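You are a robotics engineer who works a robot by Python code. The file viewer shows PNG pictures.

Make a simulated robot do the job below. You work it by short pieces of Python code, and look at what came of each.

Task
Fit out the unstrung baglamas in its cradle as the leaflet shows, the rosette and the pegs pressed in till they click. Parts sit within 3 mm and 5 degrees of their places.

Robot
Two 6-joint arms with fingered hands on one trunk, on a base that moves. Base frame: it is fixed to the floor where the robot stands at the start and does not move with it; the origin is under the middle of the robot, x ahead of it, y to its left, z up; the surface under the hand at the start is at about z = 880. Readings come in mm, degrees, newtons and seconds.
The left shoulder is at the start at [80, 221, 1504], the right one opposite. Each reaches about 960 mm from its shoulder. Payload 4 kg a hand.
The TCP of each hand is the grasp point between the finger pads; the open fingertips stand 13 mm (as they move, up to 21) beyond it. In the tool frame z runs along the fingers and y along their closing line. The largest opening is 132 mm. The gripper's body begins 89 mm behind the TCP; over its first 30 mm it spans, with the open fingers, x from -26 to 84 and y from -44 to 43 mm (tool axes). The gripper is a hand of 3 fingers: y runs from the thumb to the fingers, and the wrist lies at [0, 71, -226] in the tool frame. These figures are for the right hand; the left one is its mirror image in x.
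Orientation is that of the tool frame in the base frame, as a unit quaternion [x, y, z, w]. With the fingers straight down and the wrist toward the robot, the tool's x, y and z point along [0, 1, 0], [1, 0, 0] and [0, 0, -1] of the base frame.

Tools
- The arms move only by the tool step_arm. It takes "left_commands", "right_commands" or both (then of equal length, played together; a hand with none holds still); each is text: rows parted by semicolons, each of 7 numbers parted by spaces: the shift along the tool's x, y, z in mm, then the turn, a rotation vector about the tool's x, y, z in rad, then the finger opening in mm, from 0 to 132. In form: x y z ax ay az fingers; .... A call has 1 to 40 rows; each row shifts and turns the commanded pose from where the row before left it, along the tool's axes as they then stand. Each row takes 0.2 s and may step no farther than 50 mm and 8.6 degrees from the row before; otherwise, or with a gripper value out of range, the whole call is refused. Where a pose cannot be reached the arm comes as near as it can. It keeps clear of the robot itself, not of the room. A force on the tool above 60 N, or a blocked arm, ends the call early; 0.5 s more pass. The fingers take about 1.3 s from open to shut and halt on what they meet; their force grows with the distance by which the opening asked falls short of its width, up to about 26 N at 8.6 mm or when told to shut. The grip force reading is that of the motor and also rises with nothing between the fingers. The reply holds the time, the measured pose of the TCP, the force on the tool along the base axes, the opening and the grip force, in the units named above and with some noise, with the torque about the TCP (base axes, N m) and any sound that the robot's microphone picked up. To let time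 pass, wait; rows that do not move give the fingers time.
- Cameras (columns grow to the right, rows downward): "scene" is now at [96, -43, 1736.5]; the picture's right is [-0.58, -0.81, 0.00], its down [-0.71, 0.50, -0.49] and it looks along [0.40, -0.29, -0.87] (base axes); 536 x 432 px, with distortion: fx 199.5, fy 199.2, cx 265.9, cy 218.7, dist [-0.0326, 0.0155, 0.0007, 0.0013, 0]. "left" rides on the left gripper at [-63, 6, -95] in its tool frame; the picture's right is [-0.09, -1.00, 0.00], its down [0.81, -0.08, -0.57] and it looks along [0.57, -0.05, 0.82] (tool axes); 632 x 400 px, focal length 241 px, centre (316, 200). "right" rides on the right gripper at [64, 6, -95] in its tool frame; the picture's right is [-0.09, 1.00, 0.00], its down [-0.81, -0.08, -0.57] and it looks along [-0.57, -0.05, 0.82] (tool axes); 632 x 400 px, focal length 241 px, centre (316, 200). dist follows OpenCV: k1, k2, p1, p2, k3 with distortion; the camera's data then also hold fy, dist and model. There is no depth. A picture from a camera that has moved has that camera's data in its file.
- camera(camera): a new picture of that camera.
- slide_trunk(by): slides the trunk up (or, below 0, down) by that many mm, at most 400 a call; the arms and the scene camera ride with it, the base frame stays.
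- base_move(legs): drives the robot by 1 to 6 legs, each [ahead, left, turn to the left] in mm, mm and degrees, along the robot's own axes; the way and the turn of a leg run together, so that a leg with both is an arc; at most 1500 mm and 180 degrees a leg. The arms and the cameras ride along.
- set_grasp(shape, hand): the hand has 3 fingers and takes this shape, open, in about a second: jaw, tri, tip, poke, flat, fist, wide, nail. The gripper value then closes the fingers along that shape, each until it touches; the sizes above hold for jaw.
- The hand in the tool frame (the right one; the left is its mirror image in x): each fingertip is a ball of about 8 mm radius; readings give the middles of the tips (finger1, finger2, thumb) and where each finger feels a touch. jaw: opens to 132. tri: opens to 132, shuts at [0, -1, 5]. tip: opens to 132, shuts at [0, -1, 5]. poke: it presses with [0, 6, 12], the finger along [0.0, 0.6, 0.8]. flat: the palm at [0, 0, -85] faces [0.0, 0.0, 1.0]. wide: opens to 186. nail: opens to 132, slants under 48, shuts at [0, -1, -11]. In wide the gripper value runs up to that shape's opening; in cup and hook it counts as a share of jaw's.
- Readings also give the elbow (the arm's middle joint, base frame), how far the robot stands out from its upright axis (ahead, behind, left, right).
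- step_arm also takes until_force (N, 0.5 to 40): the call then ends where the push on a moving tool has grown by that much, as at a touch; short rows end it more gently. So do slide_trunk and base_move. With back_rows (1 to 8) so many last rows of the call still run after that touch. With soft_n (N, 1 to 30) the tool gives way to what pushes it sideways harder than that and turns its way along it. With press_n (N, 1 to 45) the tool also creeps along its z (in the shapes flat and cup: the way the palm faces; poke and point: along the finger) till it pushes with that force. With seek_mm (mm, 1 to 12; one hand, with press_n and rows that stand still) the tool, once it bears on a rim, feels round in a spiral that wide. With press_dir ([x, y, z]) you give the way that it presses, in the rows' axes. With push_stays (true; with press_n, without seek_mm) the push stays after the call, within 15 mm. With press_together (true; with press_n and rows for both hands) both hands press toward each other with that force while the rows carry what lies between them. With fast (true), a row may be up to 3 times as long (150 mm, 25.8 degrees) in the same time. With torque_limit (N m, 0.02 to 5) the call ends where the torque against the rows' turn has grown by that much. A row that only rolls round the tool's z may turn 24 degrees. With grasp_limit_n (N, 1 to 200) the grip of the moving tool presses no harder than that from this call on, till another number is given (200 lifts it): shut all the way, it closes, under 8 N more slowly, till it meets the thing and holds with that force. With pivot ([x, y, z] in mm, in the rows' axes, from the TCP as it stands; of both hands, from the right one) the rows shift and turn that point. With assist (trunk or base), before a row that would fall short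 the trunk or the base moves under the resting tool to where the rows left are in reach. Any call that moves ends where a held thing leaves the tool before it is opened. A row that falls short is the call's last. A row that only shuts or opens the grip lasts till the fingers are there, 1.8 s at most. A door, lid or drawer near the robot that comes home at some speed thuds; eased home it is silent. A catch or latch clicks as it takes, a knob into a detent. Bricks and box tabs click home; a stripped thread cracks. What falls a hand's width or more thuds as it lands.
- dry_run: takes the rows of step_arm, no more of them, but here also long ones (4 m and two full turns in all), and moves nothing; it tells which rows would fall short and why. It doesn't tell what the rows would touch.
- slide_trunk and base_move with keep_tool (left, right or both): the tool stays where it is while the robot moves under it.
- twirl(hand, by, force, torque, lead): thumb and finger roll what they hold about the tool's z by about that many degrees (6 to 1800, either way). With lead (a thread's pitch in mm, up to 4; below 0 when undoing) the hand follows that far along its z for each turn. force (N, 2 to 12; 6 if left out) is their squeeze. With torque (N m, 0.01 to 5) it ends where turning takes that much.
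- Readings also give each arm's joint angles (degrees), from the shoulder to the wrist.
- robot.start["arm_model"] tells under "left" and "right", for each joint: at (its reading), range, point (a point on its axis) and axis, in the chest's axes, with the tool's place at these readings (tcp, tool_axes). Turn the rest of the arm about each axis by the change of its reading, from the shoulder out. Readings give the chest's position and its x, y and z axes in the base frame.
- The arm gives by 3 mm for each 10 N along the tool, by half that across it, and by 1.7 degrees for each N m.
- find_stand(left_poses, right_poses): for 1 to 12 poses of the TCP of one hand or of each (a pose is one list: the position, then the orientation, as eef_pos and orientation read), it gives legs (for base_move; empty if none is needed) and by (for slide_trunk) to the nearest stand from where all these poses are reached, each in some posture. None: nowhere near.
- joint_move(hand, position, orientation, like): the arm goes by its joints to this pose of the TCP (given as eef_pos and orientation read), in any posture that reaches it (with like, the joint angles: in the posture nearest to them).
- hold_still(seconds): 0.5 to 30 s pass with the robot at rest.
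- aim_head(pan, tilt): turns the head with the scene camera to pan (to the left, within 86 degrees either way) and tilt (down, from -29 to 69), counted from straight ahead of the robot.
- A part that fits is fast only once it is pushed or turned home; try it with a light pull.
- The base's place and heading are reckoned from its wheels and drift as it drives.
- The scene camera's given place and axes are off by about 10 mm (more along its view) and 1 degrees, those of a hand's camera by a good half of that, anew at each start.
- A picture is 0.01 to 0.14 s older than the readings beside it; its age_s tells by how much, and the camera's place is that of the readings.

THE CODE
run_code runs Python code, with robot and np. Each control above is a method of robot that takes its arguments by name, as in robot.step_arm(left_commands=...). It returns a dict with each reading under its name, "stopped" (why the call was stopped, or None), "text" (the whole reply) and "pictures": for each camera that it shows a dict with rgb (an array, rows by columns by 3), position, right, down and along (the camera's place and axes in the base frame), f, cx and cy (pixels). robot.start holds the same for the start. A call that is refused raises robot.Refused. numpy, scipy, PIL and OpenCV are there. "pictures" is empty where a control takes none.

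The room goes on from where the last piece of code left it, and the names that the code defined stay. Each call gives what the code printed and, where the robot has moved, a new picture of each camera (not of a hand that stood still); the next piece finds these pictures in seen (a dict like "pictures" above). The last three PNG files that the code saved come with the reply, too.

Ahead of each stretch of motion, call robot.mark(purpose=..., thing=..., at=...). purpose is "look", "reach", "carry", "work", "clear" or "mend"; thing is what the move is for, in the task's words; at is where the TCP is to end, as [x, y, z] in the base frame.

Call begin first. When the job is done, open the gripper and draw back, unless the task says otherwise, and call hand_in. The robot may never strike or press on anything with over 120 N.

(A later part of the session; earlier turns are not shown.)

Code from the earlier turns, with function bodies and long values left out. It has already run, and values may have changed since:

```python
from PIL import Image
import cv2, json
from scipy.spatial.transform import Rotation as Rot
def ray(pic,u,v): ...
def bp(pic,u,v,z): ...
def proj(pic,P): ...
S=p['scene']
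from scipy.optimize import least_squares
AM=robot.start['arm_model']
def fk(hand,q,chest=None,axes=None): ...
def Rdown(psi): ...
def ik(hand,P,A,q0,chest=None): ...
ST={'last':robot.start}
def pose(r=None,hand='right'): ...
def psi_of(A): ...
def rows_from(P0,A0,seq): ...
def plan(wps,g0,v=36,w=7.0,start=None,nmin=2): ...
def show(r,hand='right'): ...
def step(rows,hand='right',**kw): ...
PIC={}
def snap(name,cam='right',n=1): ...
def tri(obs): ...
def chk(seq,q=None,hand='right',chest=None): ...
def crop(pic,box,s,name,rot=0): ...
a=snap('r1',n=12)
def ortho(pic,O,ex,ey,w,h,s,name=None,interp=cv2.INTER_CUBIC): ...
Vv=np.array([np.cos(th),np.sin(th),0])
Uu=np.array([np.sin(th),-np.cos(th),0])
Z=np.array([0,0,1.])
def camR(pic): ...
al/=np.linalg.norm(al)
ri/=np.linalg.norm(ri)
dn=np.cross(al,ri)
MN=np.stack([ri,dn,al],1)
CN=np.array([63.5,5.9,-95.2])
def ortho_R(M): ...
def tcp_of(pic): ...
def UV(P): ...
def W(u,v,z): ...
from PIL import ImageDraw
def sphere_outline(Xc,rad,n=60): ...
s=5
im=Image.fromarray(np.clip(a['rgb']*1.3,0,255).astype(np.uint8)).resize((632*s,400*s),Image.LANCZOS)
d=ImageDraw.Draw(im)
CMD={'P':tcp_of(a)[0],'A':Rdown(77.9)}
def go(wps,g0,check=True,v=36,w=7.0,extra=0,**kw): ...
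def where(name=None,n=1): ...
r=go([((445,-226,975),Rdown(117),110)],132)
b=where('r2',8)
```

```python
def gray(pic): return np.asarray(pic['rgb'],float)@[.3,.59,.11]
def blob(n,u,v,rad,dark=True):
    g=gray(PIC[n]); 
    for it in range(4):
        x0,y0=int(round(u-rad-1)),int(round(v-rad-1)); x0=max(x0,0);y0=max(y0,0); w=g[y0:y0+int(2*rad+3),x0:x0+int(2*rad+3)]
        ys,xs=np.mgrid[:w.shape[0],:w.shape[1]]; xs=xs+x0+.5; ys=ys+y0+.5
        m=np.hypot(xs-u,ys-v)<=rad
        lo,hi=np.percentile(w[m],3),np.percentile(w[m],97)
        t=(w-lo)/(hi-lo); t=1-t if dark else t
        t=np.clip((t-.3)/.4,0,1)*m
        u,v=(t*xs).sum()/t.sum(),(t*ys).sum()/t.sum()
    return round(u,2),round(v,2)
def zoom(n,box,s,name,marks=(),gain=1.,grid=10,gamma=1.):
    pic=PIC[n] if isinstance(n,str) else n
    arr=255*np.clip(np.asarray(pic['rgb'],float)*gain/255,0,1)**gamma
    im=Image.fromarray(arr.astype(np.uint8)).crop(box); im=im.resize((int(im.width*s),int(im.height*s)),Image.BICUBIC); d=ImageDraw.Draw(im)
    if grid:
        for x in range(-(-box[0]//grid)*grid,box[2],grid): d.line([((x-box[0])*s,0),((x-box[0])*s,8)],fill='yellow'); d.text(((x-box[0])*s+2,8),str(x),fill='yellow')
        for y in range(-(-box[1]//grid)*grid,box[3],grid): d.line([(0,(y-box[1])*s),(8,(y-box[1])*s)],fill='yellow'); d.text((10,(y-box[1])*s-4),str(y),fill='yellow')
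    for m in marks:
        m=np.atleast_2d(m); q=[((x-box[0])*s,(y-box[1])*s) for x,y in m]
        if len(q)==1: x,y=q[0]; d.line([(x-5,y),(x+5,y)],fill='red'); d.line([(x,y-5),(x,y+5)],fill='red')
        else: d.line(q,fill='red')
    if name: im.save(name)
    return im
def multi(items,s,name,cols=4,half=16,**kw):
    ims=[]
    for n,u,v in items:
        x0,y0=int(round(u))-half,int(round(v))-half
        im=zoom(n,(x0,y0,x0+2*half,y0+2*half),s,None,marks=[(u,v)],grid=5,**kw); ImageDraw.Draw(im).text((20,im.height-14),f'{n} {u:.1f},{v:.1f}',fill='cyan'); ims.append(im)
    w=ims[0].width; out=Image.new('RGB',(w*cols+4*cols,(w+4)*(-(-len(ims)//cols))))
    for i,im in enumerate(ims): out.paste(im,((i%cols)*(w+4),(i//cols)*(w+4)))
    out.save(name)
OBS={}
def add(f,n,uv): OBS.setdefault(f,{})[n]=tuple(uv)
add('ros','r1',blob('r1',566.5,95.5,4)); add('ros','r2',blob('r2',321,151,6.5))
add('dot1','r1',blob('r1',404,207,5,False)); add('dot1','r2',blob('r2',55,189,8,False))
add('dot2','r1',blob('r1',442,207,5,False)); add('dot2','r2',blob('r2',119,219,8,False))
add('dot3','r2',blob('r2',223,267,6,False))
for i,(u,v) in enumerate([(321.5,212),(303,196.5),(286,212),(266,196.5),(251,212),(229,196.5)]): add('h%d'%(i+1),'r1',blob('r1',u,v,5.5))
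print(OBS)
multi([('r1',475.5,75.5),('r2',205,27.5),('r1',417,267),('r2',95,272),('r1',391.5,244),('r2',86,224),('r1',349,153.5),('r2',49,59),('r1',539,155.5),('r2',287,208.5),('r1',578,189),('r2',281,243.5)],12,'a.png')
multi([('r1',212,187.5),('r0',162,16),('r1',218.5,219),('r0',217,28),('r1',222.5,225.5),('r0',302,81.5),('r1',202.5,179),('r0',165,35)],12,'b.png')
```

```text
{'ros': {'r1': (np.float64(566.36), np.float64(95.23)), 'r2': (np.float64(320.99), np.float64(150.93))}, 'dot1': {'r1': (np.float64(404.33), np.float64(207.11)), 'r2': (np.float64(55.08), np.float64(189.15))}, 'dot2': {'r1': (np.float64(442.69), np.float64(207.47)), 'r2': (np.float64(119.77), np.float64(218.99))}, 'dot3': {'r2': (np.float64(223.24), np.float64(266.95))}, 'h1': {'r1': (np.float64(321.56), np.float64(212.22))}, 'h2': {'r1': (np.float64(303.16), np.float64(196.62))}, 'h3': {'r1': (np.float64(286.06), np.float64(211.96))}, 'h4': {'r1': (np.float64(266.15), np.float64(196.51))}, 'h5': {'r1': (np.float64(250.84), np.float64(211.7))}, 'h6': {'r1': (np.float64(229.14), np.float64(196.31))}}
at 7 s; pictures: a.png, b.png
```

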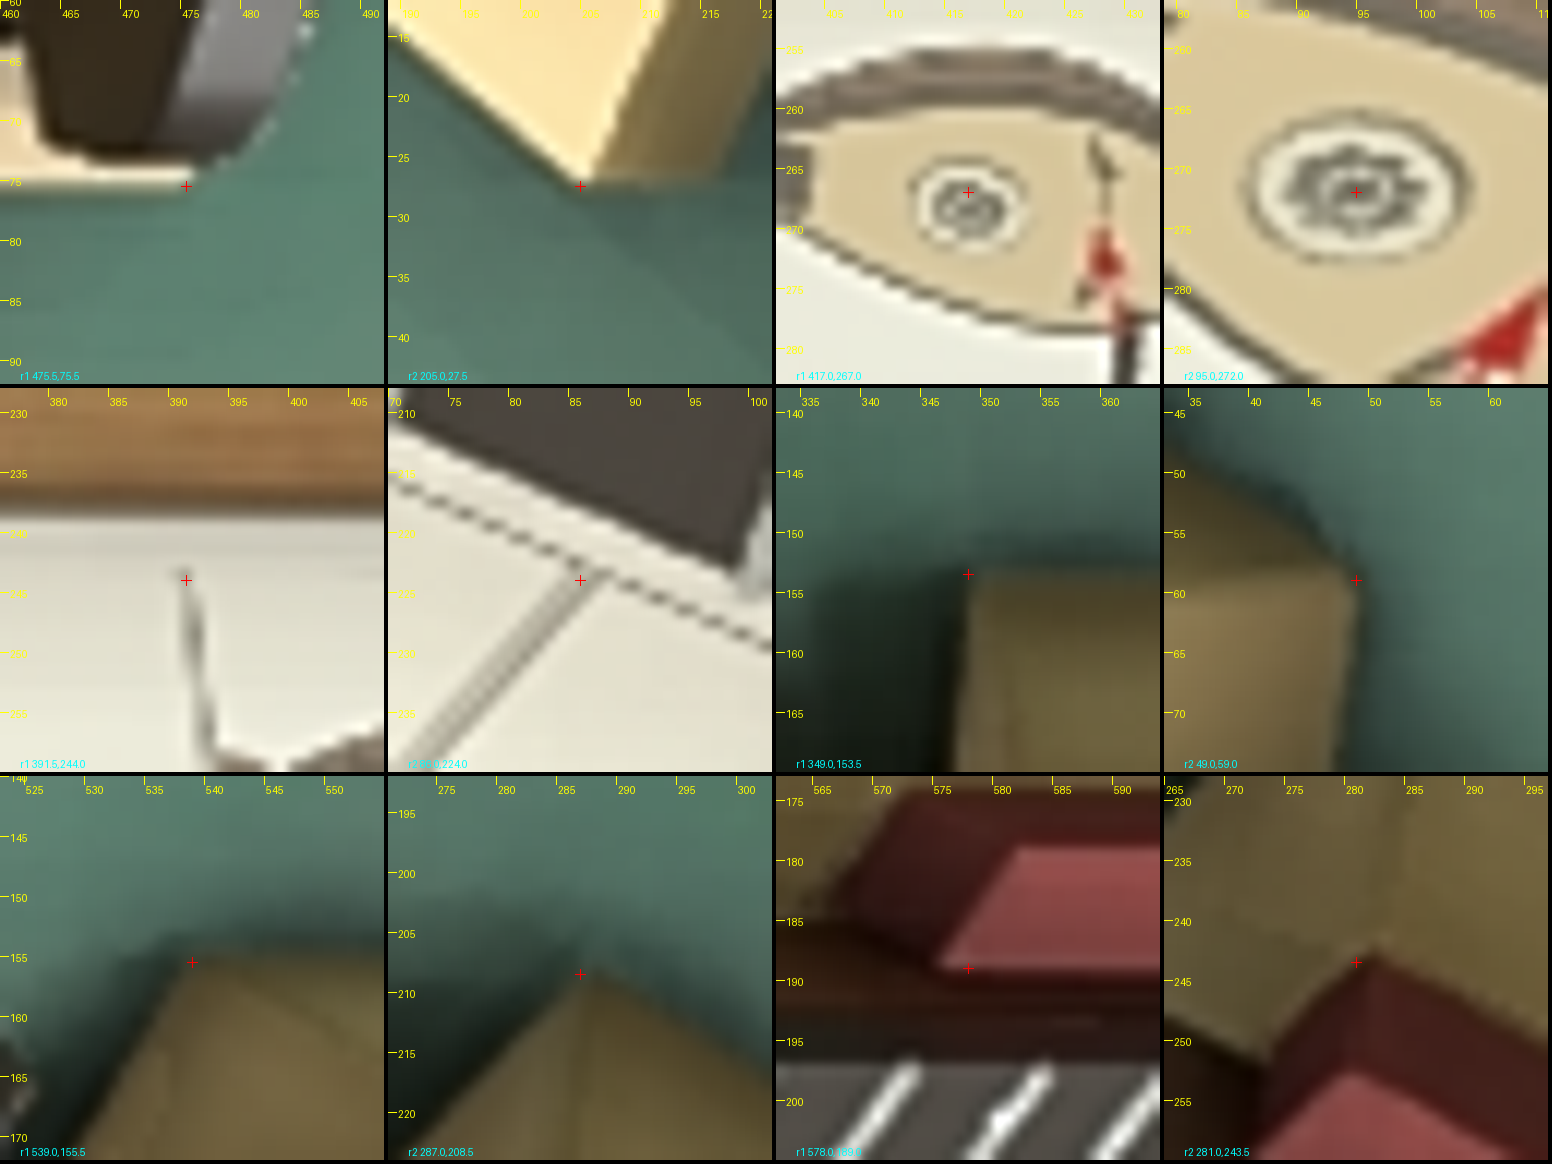

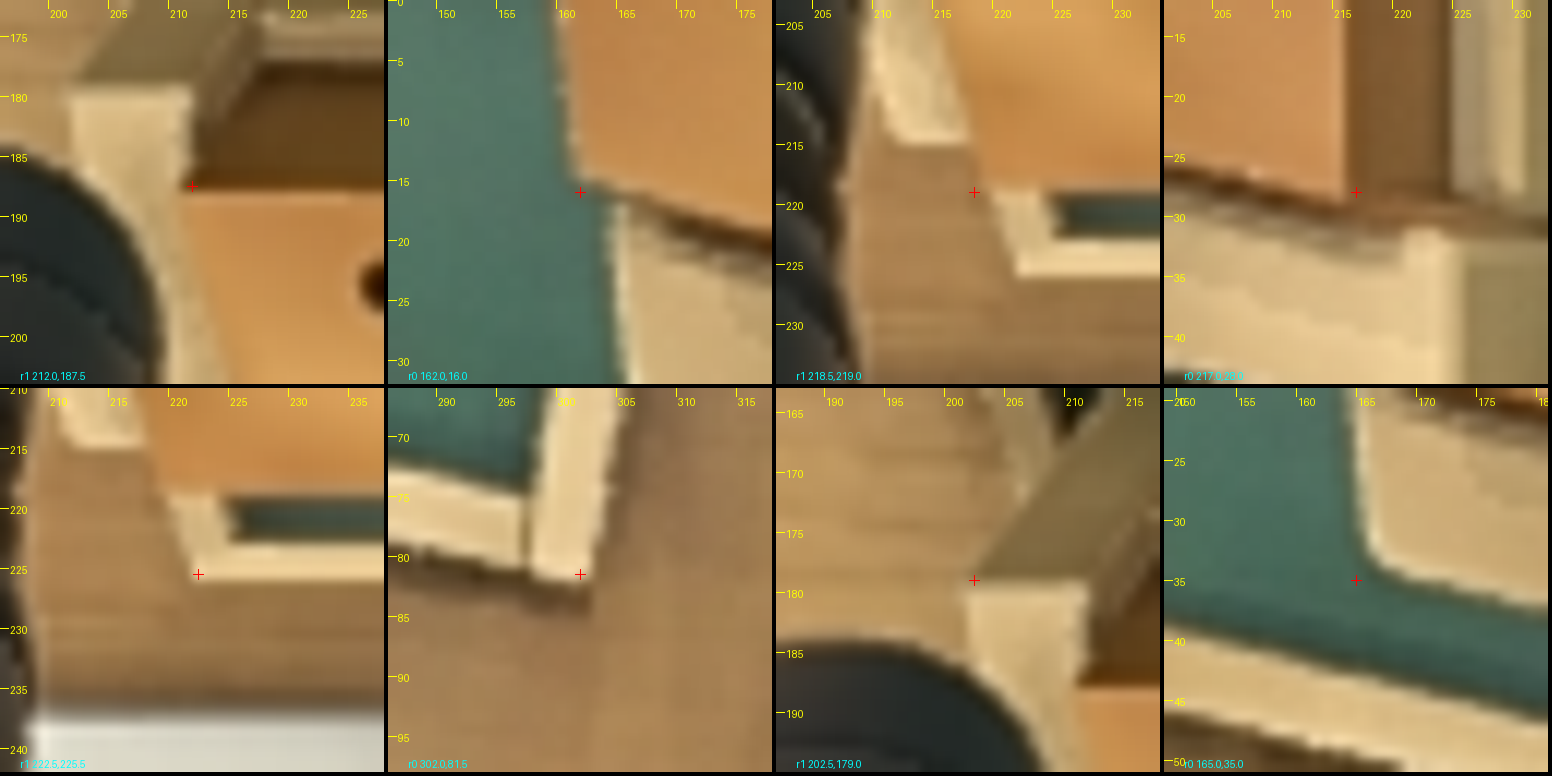

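```python
add('rackFL','r1',(476.0,76.0)); add('rackFL','r2',(205.3,27.8))
add('lros','r1',(417.0,268.3)); add('lros','r2',(95.1,271.7))
add('lT','r1',(391.2,243.0)); add('lT','r2',(87.0,223.0))
add('supB','r1',(539,155.2)); add('supB','r2',(287.7,207.8))
add('padA','r1',(582.1,178.8)); add('padA','r2',(280.5,252.3))
add('dot3','r1',blob('r1',580.8,201.3,2.5,False))
add('hdNR','r1',(211.0,188.0)); add('hdNR','r0',(161.4,15.0))
add('hdFR','r1',(219.2,219.0)); add('hdFR','r0',(216.0,29.0))
add('matFR','r1',(222.2,226.0)); add('matFR','r0',(302.6,82.4))
add('stopN','r1',(201.4,179.3)); add('stopN','r0',(166.2,34.0))
add('stopF','r1',(212.0,215.0)); add('stopF','r0',(224.2,43.0)) if False else None
OBS.pop('stopF')
CAL=np.zeros(6); DP={}
TOBS=[]  # (tool point, uv, sigma)
ZPRI={}
def campose(n,cal=None,dp=None):
    cal=CAL if cal is None else cal
    pic=PIC[n] if isinstance(n,str) else n
    P,A=tcp_of(pic)
    if dp is None: dp=DP.get(n,np.zeros(6)) if isinstance(n,str) else np.zeros(6)
    P=P+dp[:3]; A=Rot.from_rotvec(dp[3:]).as_matrix()@A
    return P+A@(CN+cal[:3]), A@Rot.from_rotvec(cal[3:]).as_matrix()@MN
def cp(n):
    pic=dict(PIC[n]); pic['tcp']=tcp_of(PIC[n]); c,M=campose(n); pic.update(position=c,right=M[:,0],down=M[:,1],along=M[:,2]); return pic
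def pj(c,M,X):
    Y=(np.atleast_2d(X)-c)@M; return Y[:,:2]/Y[:,2:]*241.4+[316,200]
def tproj(X,cal=None):
    cal=CAL if cal is None else cal
    return pj(CN+cal[:3],Rot.from_rotvec(cal[3:]).as_matrix()@MN,X)
def tray(u,v):
    M=Rot.from_rotvec(CAL[3:]).as_matrix()@MN; d=M@[(u-316)/241.4,(v-200)/241.4,1]; return CN+CAL[:3],d/np.linalg.norm(d)
def tbp(u,v,val,ax=2):
    o,d=tray(u,v); return o+d*(val-o[ax])/d[ax]
PT={}
def BA(sp=0.7,sr=0.1,verbose=True):
    global CAL
    fs=[f for f in OBS if len(OBS[f])>=2]; ns=sorted({n for f in fs for n in OBS[f]})
    X0=[tri([(cp(n),*uv) for n,uv in OBS[f].items()])[0] for f in fs]
    x0=np.r_[CAL,np.zeros(6*len(ns)),np.ravel(X0)]
    def res(x):
        cal=x[:6]; dps=x[6:6+6*len(ns)].reshape(-1,6); X=x[6+6*len(ns):].reshape(-1,3)
        cams={n:campose(n,cal,dps[i]) for i,n in enumerate(ns)}
        o=[cal[:3]/5,cal[3:]/np.radians(.7),dps[:,:3].ravel()/sp,dps[:,3:].ravel()/np.radians(sr)]
        for j,f in enumerate(fs):
            for n,uv in OBS[f].items(): o.append((pj(*cams[n],X[j])[0]-uv)/.4)
            if f in ZPRI: o.append([(X[j][2]-ZPRI[f][0])/ZPRI[f][1]])
        for Xt,uv,sg in TOBS: o.append((tproj(Xt,cal)[0]-uv)/sg)
        return np.concatenate(o)
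    s=least_squares(res,x0,x_scale='jac',loss='soft_l1',f_scale=2.); x=s.x; CAL=x[:6].copy()
    sd=np.sqrt(np.diag(np.linalg.inv(s.jac.T@s.jac)))
    for i,n in enumerate(ns): DP[n]=x[6+6*i:12+6*i].copy()
    print('cal',CAL[:3],np.degrees(CAL[3:]),'sd',sd[:3],np.degrees(sd[3:6]),'cost',s.cost)
    if verbose:
        for n in ns: print('  dp',n,DP[n][:3],np.degrees(DP[n][3:]))
    for j,f in enumerate(fs):
        PT[f]=x[6+6*len(ns)+3*j:][:3].copy()
        if verbose: print('  ',f,UV(PT[f]),'sd',sd[6+6*len(ns)+3*j:][:3],'res',[round(float(np.linalg.norm(pj(*campose(n),PT[f])[0]-uv)),1) for n,uv in OBS[f].items()])
BA()
tips=np.array(ST['last']['right_fingertips'])
def sph(t,rad=8):
    M=Rot.from_rotvec(CAL[3:]).as_matrix()@MN; return sphere_outline(M.T@(np.array(t)-CN-CAL[:3]),rad)
zoom('r2',(150,120,520,260),4.3,'a.png',[sph(t) for t in tips],gain=1.4,grid=20)
```

```text
cal [ 8.18 -4.37 -0.  ] [ 0.37 -0.56  0.24] sd [2.9  3.93 5.  ] [0.26 0.39 0.46] cost 139.2829826751854
  dp r0 [ 0.07  0.08 -0.11] [ 0.   -0.01 -0.02]
  dp r1 [-0.16 -0.11 -0.01] [-0.06 -0.    0.04]
  dp r2 [0.08 0.03 0.12] [ 0.03  0.01 -0.03]
   ros [ 72.99 501.13 891.45] sd [5.04 2.57 5.86] res [0.1, 0.1]
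   dot1 [215.87 641.01 922.21] sd [4.83 5.01 5.74] res [11.6, 0.6]
   dot2 [169.86 637.59 924.88] sd [5.32 4.6  5.72] res [10.8, 0.7]
   dot3 [ 96.55 563.69 981.23] sd [5.6  3.41 5.36] res [0.9, 5.5]
   rackFL [177.15 482.35 900.37] sd [3.64 3.11 5.69] res [0.4, 0.2]
   lros [172.74 743.96 916.23] sd [6.34 5.7  5.99] res [0.5, 0.3]
   lT [207.18 725.14 882.03] sd [5.76 5.73 6.13] res [0.4, 0.2]
   supB [ 56.84 571.15 883.73] sd [5.92 3.08 5.91] res [0.0, 0.0]
   padA [ 57.54 569.59 942.59] sd [5.92 3.16 5.55] res [0.4, 0.3]
   hdNR [432.97 577.38 951.99] sd [1.52 1.98 6.47] res [0.1, 0.1]
   hdFR [433.03 617.25 953.19] sd [2.23 2.04 6.51] res [0.3, 0.2]
   matFR [466.85 687.33 887.35] sd [3.46 1.84 7.55] res [0.0, 0.0]
   stopN [445.9  573.85 941.16] sd [1.46 1.76 6.6 ] res [0.2, 0.1]
at 7 s; pictures: a.png
```

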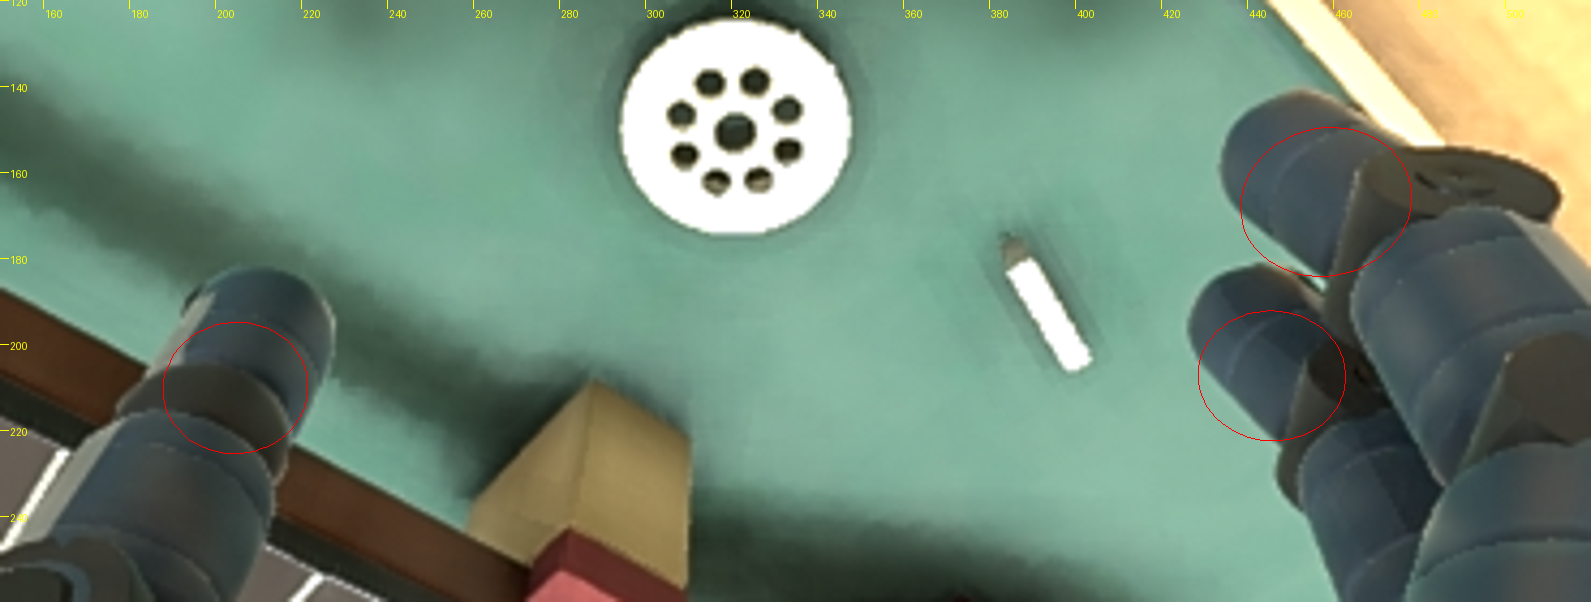

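```python
for f in('dot1','dot2','dot3'):
    for n,uv in OBS[f].items(): print(f,n,UV(bp(cp(n),*uv,953)))
zoom('r1',(340,180,632,235),5.4,'a.png',grid=20)
zoom('r2',(0,130,350,330),4.4,'b.png',grid=20)
```

```text
dot1 r1 [234.38 598.99 953.  ]
dot1 r2 [197.73 600.17 953.  ]
dot2 r1 [194.03 599.09 953.  ]
dot2 r2 [161.67 600.46 953.  ]
dot3 r2 [ 87.36 601.32 953.  ]
dot3 r1 [ 54.28 589.95 953.  ]
at 7 s; pictures: a.png, b.png
```

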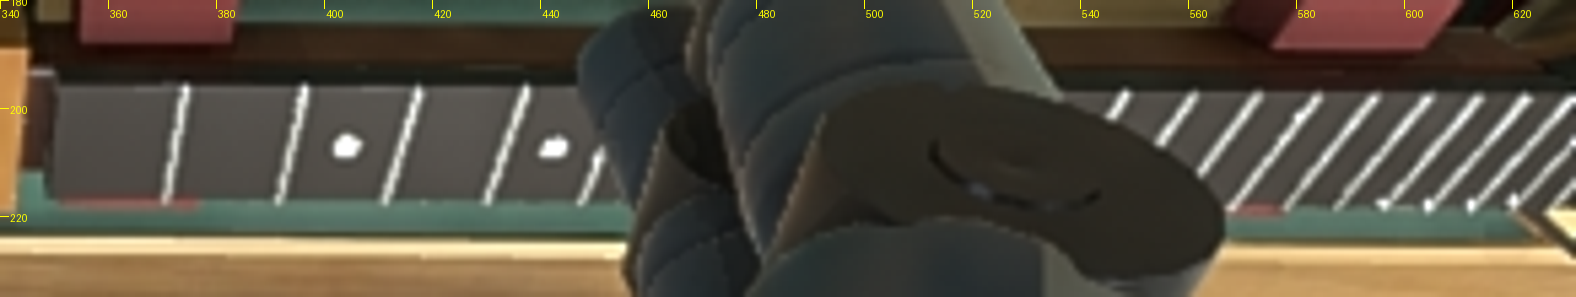

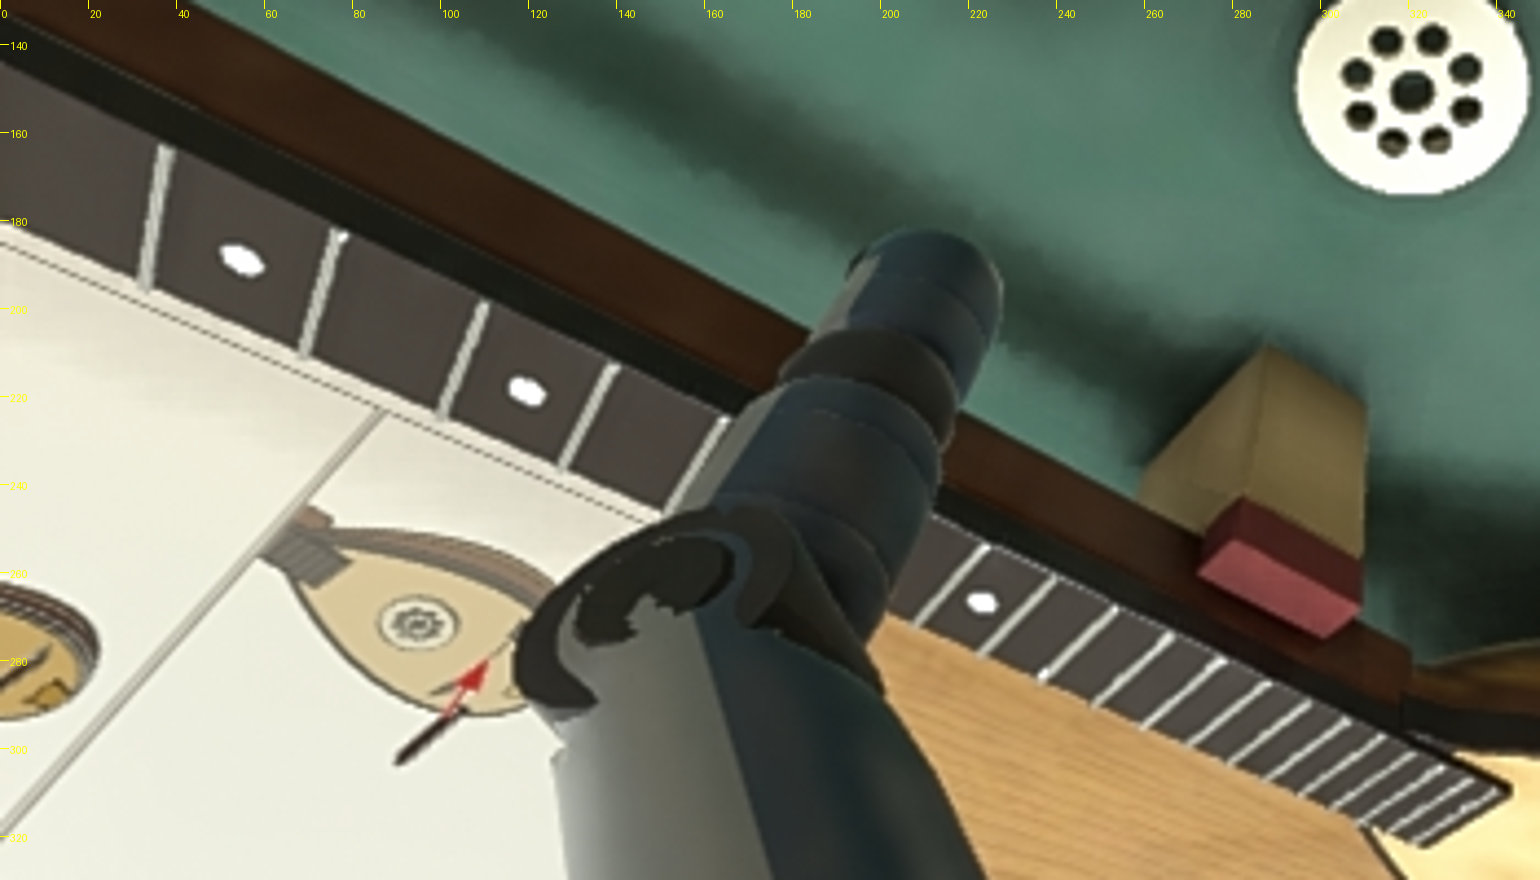

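```python
OBS['dot3'].pop('r1'); OBS['dotB']={'r1':OBS['dot2']['r1'],'r2':OBS['dot1']['r2']}; OBS['dotC']={'r2':OBS['dot2']['r2']}; OBS['dotA']={'r1':OBS['dot1']['r1']}
OBS.pop('dot1');OBS.pop('dot2')
add('fret5N','r1',(437.3,195.8)); add('fret5N','r2',(37.6,162.8)); add('fret5F','r1',(430.0,217.6)); add('fret5F','r2',(33.2,195.8))
BA()
TOBS[:]=[(tips[0],(453,158.5),3),(tips[1],(443,197),3),(tips[2],(211,197.5),3)]
BA()
zoom('r2',(150,120,520,260),4.3,'a.png',[sph(t) for t in tips],gain=1.4,grid=20)
zoom('r2',(300,260,470,375),9,'b.png',grid=10)
```

```text
cal [ 7.69 -2.4  -0.  ] [ 0.37 -0.1   0.08] sd [2.48 3.54 5.  ] [0.24 0.33 0.43] cost 3.068761597758236
  dp r0 [ 0.05  0.05 -0.13] [-0.01 -0.01 -0.03]
  dp r1 [-0.12 -0.01  0.17] [0.   0.03 0.03]
  dp r2 [ 0.06 -0.04 -0.04] [ 0.   -0.03  0.  ]
   ros [ 73.07 498.02 893.51] sd [4.55 2.43 5.71] res [0.1, 0.0]
   rackFL [175.88 480.07 901.94] sd [3.29 2.86 5.57] res [0.1, 0.1]
   lros [170.84 740.14 915.73] sd [5.73 5.17 5.73] res [0.1, 0.1]
   lT [205.22 720.98 882.29] sd [5.26 5.2  5.88] res [0.0, 0.0]
   supB [ 56.78 567.26 885.02] sd [5.36 2.87 5.74] res [0.1, 0.1]
   padA [ 56.88 566.42 942.8 ] sd [5.28 2.94 5.42] res [0.1, 0.1]
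   hdNR [431.63 577.41 949.19] sd [1.4  1.86 6.34] res [0.2, 0.2]
   hdFR [431.62 617.69 950.01] sd [2.04 1.91 6.39] res [0.3, 0.2]
   matFR [465.51 688.58 882.29] sd [3.19 1.77 7.4 ] res [0.2, 0.2]
   stopN [444.67 573.85 938.21] sd [1.36 1.67 6.45] res [0.2, 0.1]
   dotB [194.27 594.23 955.83] sd [4.05 4.02 5.38] res [0.1, 0.1]
   fret5N [204.02 580.07 956.  ] sd [3.84 3.96 5.37] res [0.3, 0.1]
   fret5F [203.5  607.93 955.95] sd [4.08 4.21 5.39] res [0.0, 0.0]
cal [ 6.02 -5.22 -7.48] [ 0.31 -0.14  0.38] sd [1.21 0.97 1.52] [0.21 0.3  0.19] cost 4.999682314261215
  dp r0 [ 0.1   0.11 -0.14] [-0.01 -0.01 -0.03]
  dp r1 [-0.11 -0.04  0.31] [0.01 0.03 0.02]
  dp r2 [ 0.01 -0.07 -0.16] [ 0.   -0.03  0.  ]
   ros [ 73.48 501.94 899.19] sd [1.64 1.27 2.59] res [0.0, 0.0]
   rackFL [177.19 483.24 907.68] sd [1.12 0.99 2.26] res [0.1, 0.1]
   lros [173.47 745.59 921.62] sd [2.76 1.36 2.56] res [0.2, 0.1]
   lT [208.   726.1  887.84] sd [2.65 1.43 2.64] res [0.0, 0.0]
   supB [ 57.42 571.89 890.69] sd [2.19 1.31 2.62] res [0.1, 0.1]
   padA [ 57.62 571.01 949.03] sd [2.03 1.25 2.26] res [0.1, 0.1]
   hdNR [433.25 577.07 959.6 ] sd [0.84 0.87 2.49] res [0.2, 0.2]
   hdFR [433.46 616.8  960.42] sd [0.92 0.88 2.59] res [0.3, 0.2]
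   matFR [467.29 686.66 893.52] sd [1.24 1.14 3.62] res [0.2, 0.1]
   stopN [446.11 573.5  948.74] sd [0.84 0.88 2.58] res [0.2, 0.2]
   dotB [196.39 598.26 962.07] sd [1.56 1.04 2.08] res [0.1, 0.0]
   fret5N [206.15 583.93 962.22] sd [1.46 1.02 2.05] res [0.3, 0.2]
   fret5F [205.77 612.02 962.18] sd [1.61 1.07 2.1 ] res [0.0, 0.0]
at 7 s; pictures: a.png, b.png
```

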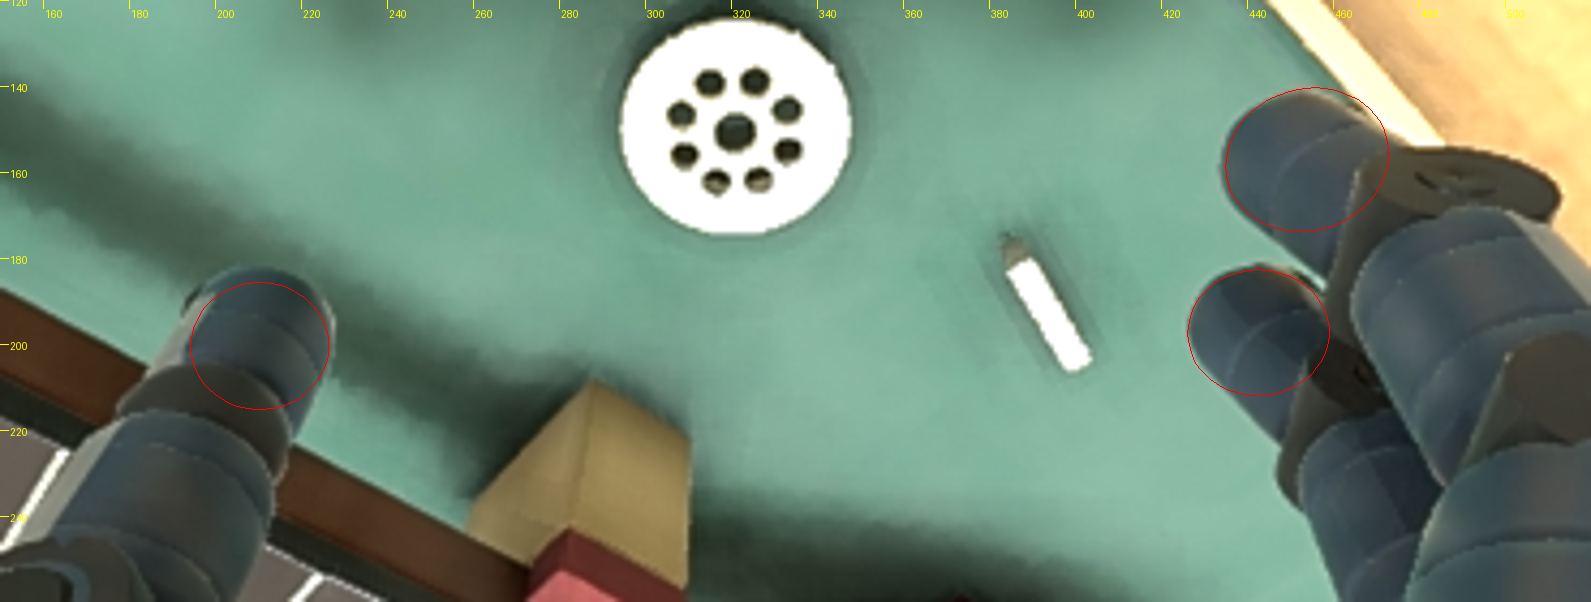

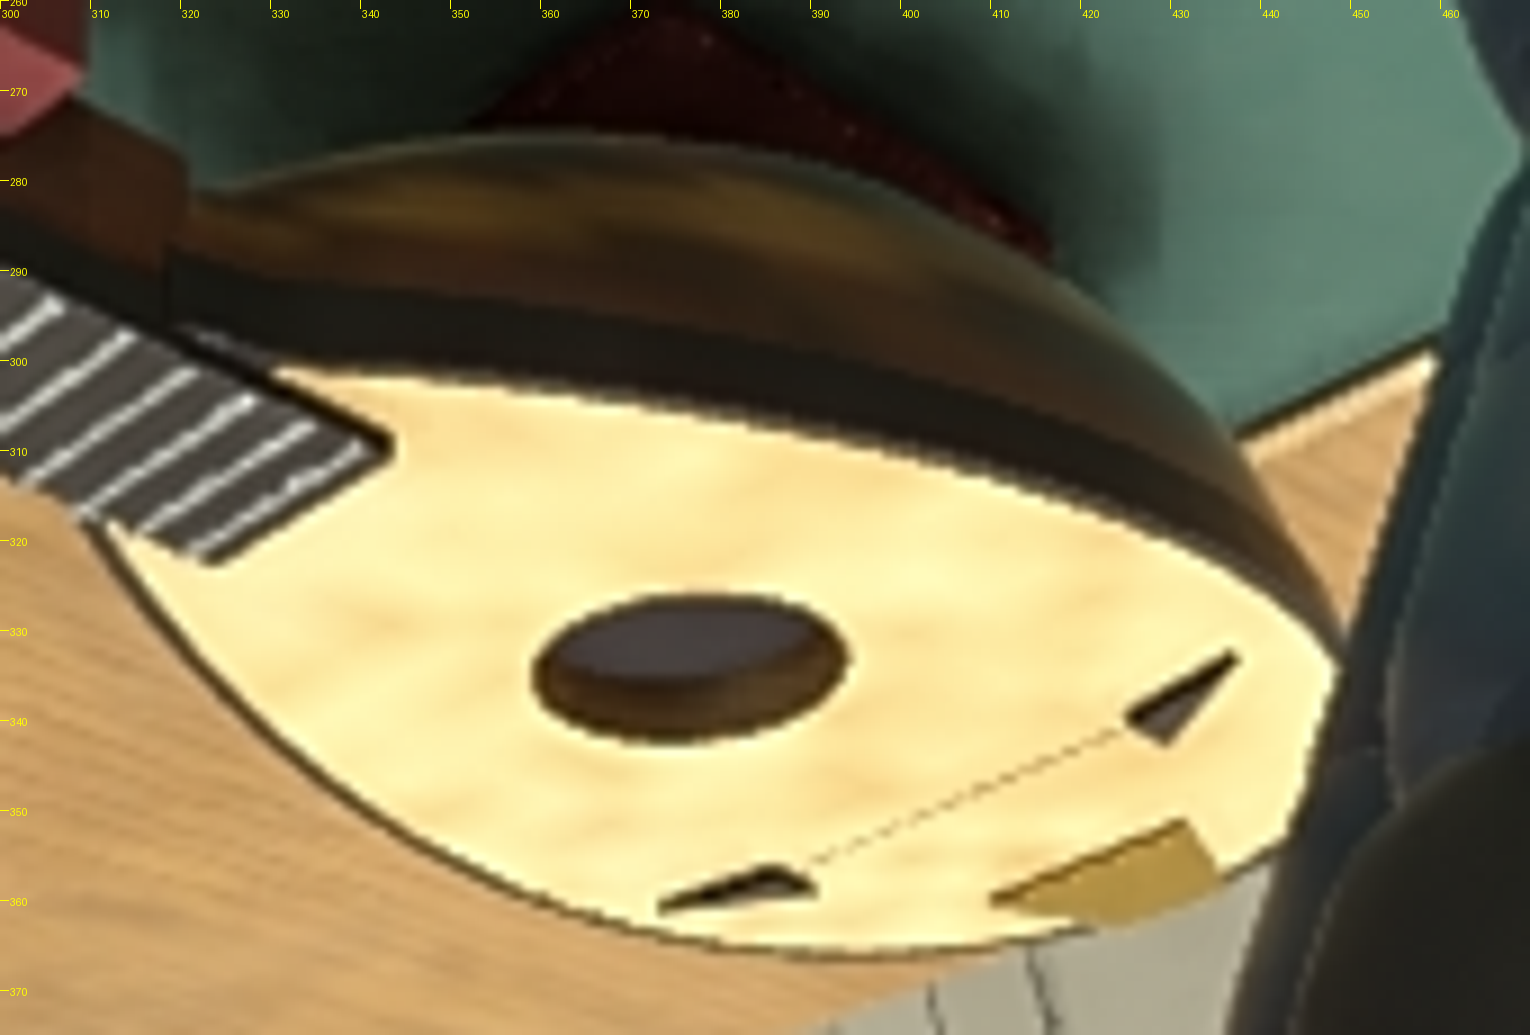

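```python
def edge_circle(n,C,r0,z,span=3,sign=-1,angs=None,ch=None,verbose=True):
    """fit a circle on plane z to the strongest radial edge"""
    pic=cp(n); g=gray(pic).astype(np.float32) if ch is None else np.asarray(pic['rgb'],np.float32)[...,ch]; c,M=campose(n)
    angs=np.radians(np.arange(0,360,5) if angs is None else angs); C=np.array([C[0],C[1],z],float)
    for it in range(3):
        rs=np.arange(r0-span,r0+span,.05); E=[]
        for t in angs:
            d=np.cos(t)*Uu+np.sin(t)*Vv; uv=(pj(c,M,C+rs[:,None]*d)-.5).astype(np.float32)
            s=cv2.remap(g,uv[None,:,0],uv[None,:,1],cv2.INTER_LINEAR)[0]
            gr=np.convolve(np.gradient(s)*sign,np.ones(15)/15,'same'); w=np.clip(gr-gr.max()*.5,0,None)
            E.append(C+d*(w@rs/max(w.sum(),1e-9)))
        E=np.array(E)
        s=least_squares(lambda x:np.hypot(E[:,0]-x[0],E[:,1]-x[1])-x[2],[C[0],C[1],r0],loss='soft_l1',f_scale=.2)
        C[:2]=s.x[:2]; r0=s.x[2]
    if verbose: print(n,'circle',UV(C),'r %.2f'%r0,'rms %.2f'%np.std(s.fun))
    return C,r0
Cr,_=edge_circle('r2',PT['ros'],21.5,899.2); edge_circle('r1',PT['ros'],21.5,899.2)
for z in (954,957,960):
    c0=bp(cp('r2'),376.5,334.5,z); edge_circle('r2',c0,16,z,sign=1)
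robot.mark(purpose='reach',thing='rosette',at=[Cr[0],Cr[1],906])
r=go([((Cr[0],Cr[1],918),Rdown(117),60)],110,v=22,extra=1)
b=where('r3',6)
tips=np.array(r['right_fingertips'])
zoom('r3',(200,100,460,290),6,'a.png',[sph(t) for t in tips],gain=1.2,grid=20)
```

```text
r2 circle [ 73.35 502.07 899.2 ] r 21.21 rms 0.15
r1 circle [ 73.24 501.92 899.2 ] r 21.39 rms 0.19
r2 circle [-90.38 605.96 954.  ] r 18.43 rms 0.25
r2 circle [-85.18 602.02 957.  ] r 17.99 rms 0.24
r2 circle [-79.99 598.07 960.  ] r 17.55 rms 0.24
min [  -9.38   -5.32    0.    104.16  -37.87  -92.65 -114.56] max [  -9.31   -4.94    0.    112.91  -37.78  -85.98 -109.48] end [  -9.31   -4.94    0.    104.16  -37.87  -85.98 -109.48]
t 8.7 P [ 453.8 -226.9  919.9] psi 117.1 z [   0.4   -0.1 -100. ] F [-0.7, -0.1, 0.2] T [-0.01, 0.0, -0.01] w 57.4 gf 0.0 stop None
   q [-9.5, -5.9, 0.0, 105.5, -37.9, -86.0, -109.5] tips [[11.2, 37.0, 4.1], [-11.9, 36.9, 5.0], [0.0, -38.3, 3.6]]
   extra {"right joints allow a turn about the tool's z of": [40.0, -50.0]}
cam-TCP [ 452.96 -224.04  918.65] UV [ 73.1  500.02 918.65] psi 117.09 z [   0.46   -0.11 -100.  ] | cmd-err [-1.87  0.87  0.65]
at 9 s; pictures: scene, right, a.png
```

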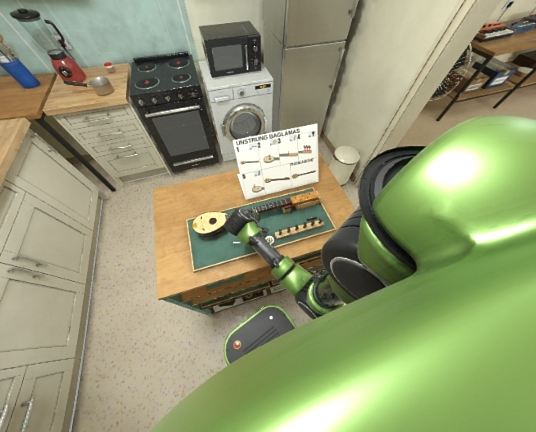

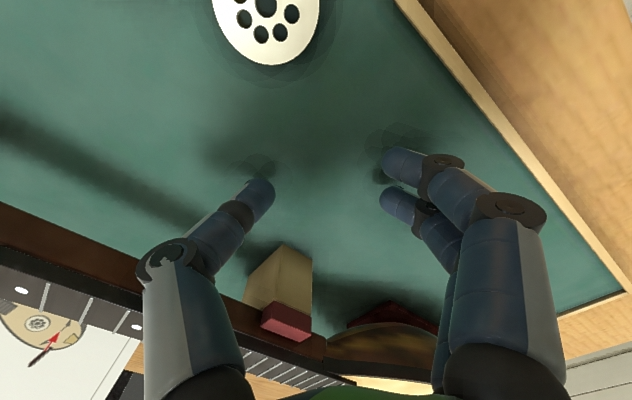

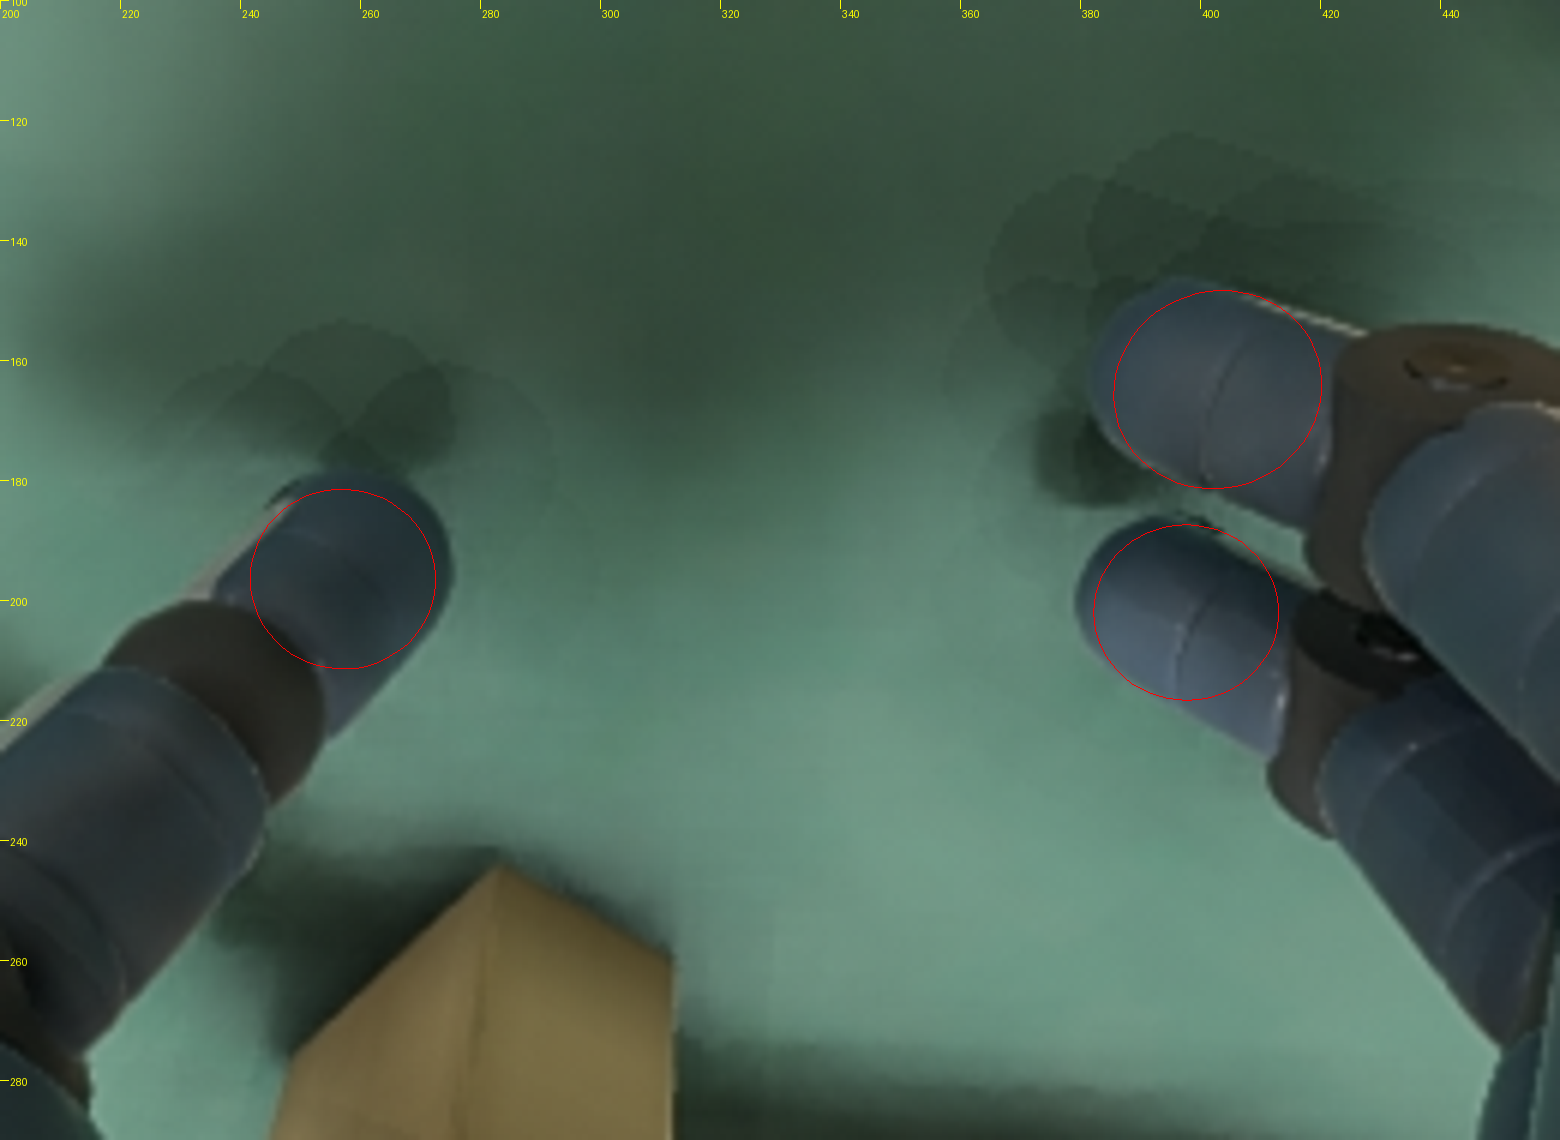

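```python
print(r['text'])
s3=snap('s3','scene',8)
crop(s3,(180,190,340,280),9,'a.png')
crop(S,(180,190,340,280),9,'b.png')
c0=bp(cp('r3'),266,5,899.2); print(UV(c0))
ortho(cp('r3'),W(60,520,899.2),Uu,-Vv,130,110,8,'c.png')
```

```text
time_s: 8.7
left_eef_pos: [529.9, 683.6, 1082.8]
left_orientation: [0.707, 0.707, -0.002, 0.0]
left_ft_force: [0.2, -0.2, 0.1]
left_ft_torque: [0.01, -0.02, 0.0]
left_gripper_width: 132.0
left_grip_force: 0.0
left_shape: jaw
left_fingertips: [[-12.0, 73.8, 4.6], [11.9, 73.7, 4.8], [0.2, -75.4, 3.5]]
left_joint angles: [41.7, 72.5, 0.0, 4.1, -26.5, -106.8, -42.5]
left_elbow: [355.0, 467.7, 1426.7]
right_eef_pos: [453.8, -226.9, 919.9]
right_orientation: [-0.234, 0.972, -0.001, 0.002]
right_ft_force: [-0.7, -0.1, 0.2]
right_ft_torque: [-0.01, 0.0, -0.01]
right_gripper_width: 57.4
right_grip_force: 0.0
right_shape: jaw
right_fingertips: [[11.2, 37.0, 4.1], [-11.9, 36.9, 5.0], [0.0, -38.3, 3.6]]
right_joint angles: [-9.5, -5.9, 0.0, 105.5, -37.9, -86.0, -109.5]
right_elbow: [78.1, -221.4, 1128.6]
right joints allow a turn about the tool's z of: [40.0, -50.0]
trunk travel left (down, up): [-756.0, 84.0]
robot x, y, heading: [1.7, -1.5, 0.1]
stands out: [668.0, 290.0, 739.0, 301.0]
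chest position: [3.2, 2.5, 1503.0]
chest axes: [[1.0, 0.0, -0.0025], [0.0, 1.0, -0.0014], [0.0025, 0.0014, 1.0]]
head pan, tilt: [-35.6, 60.2]
[142.49 457.44 899.2 ]
at 9 s; pictures: a.png, b.png, c.png
```

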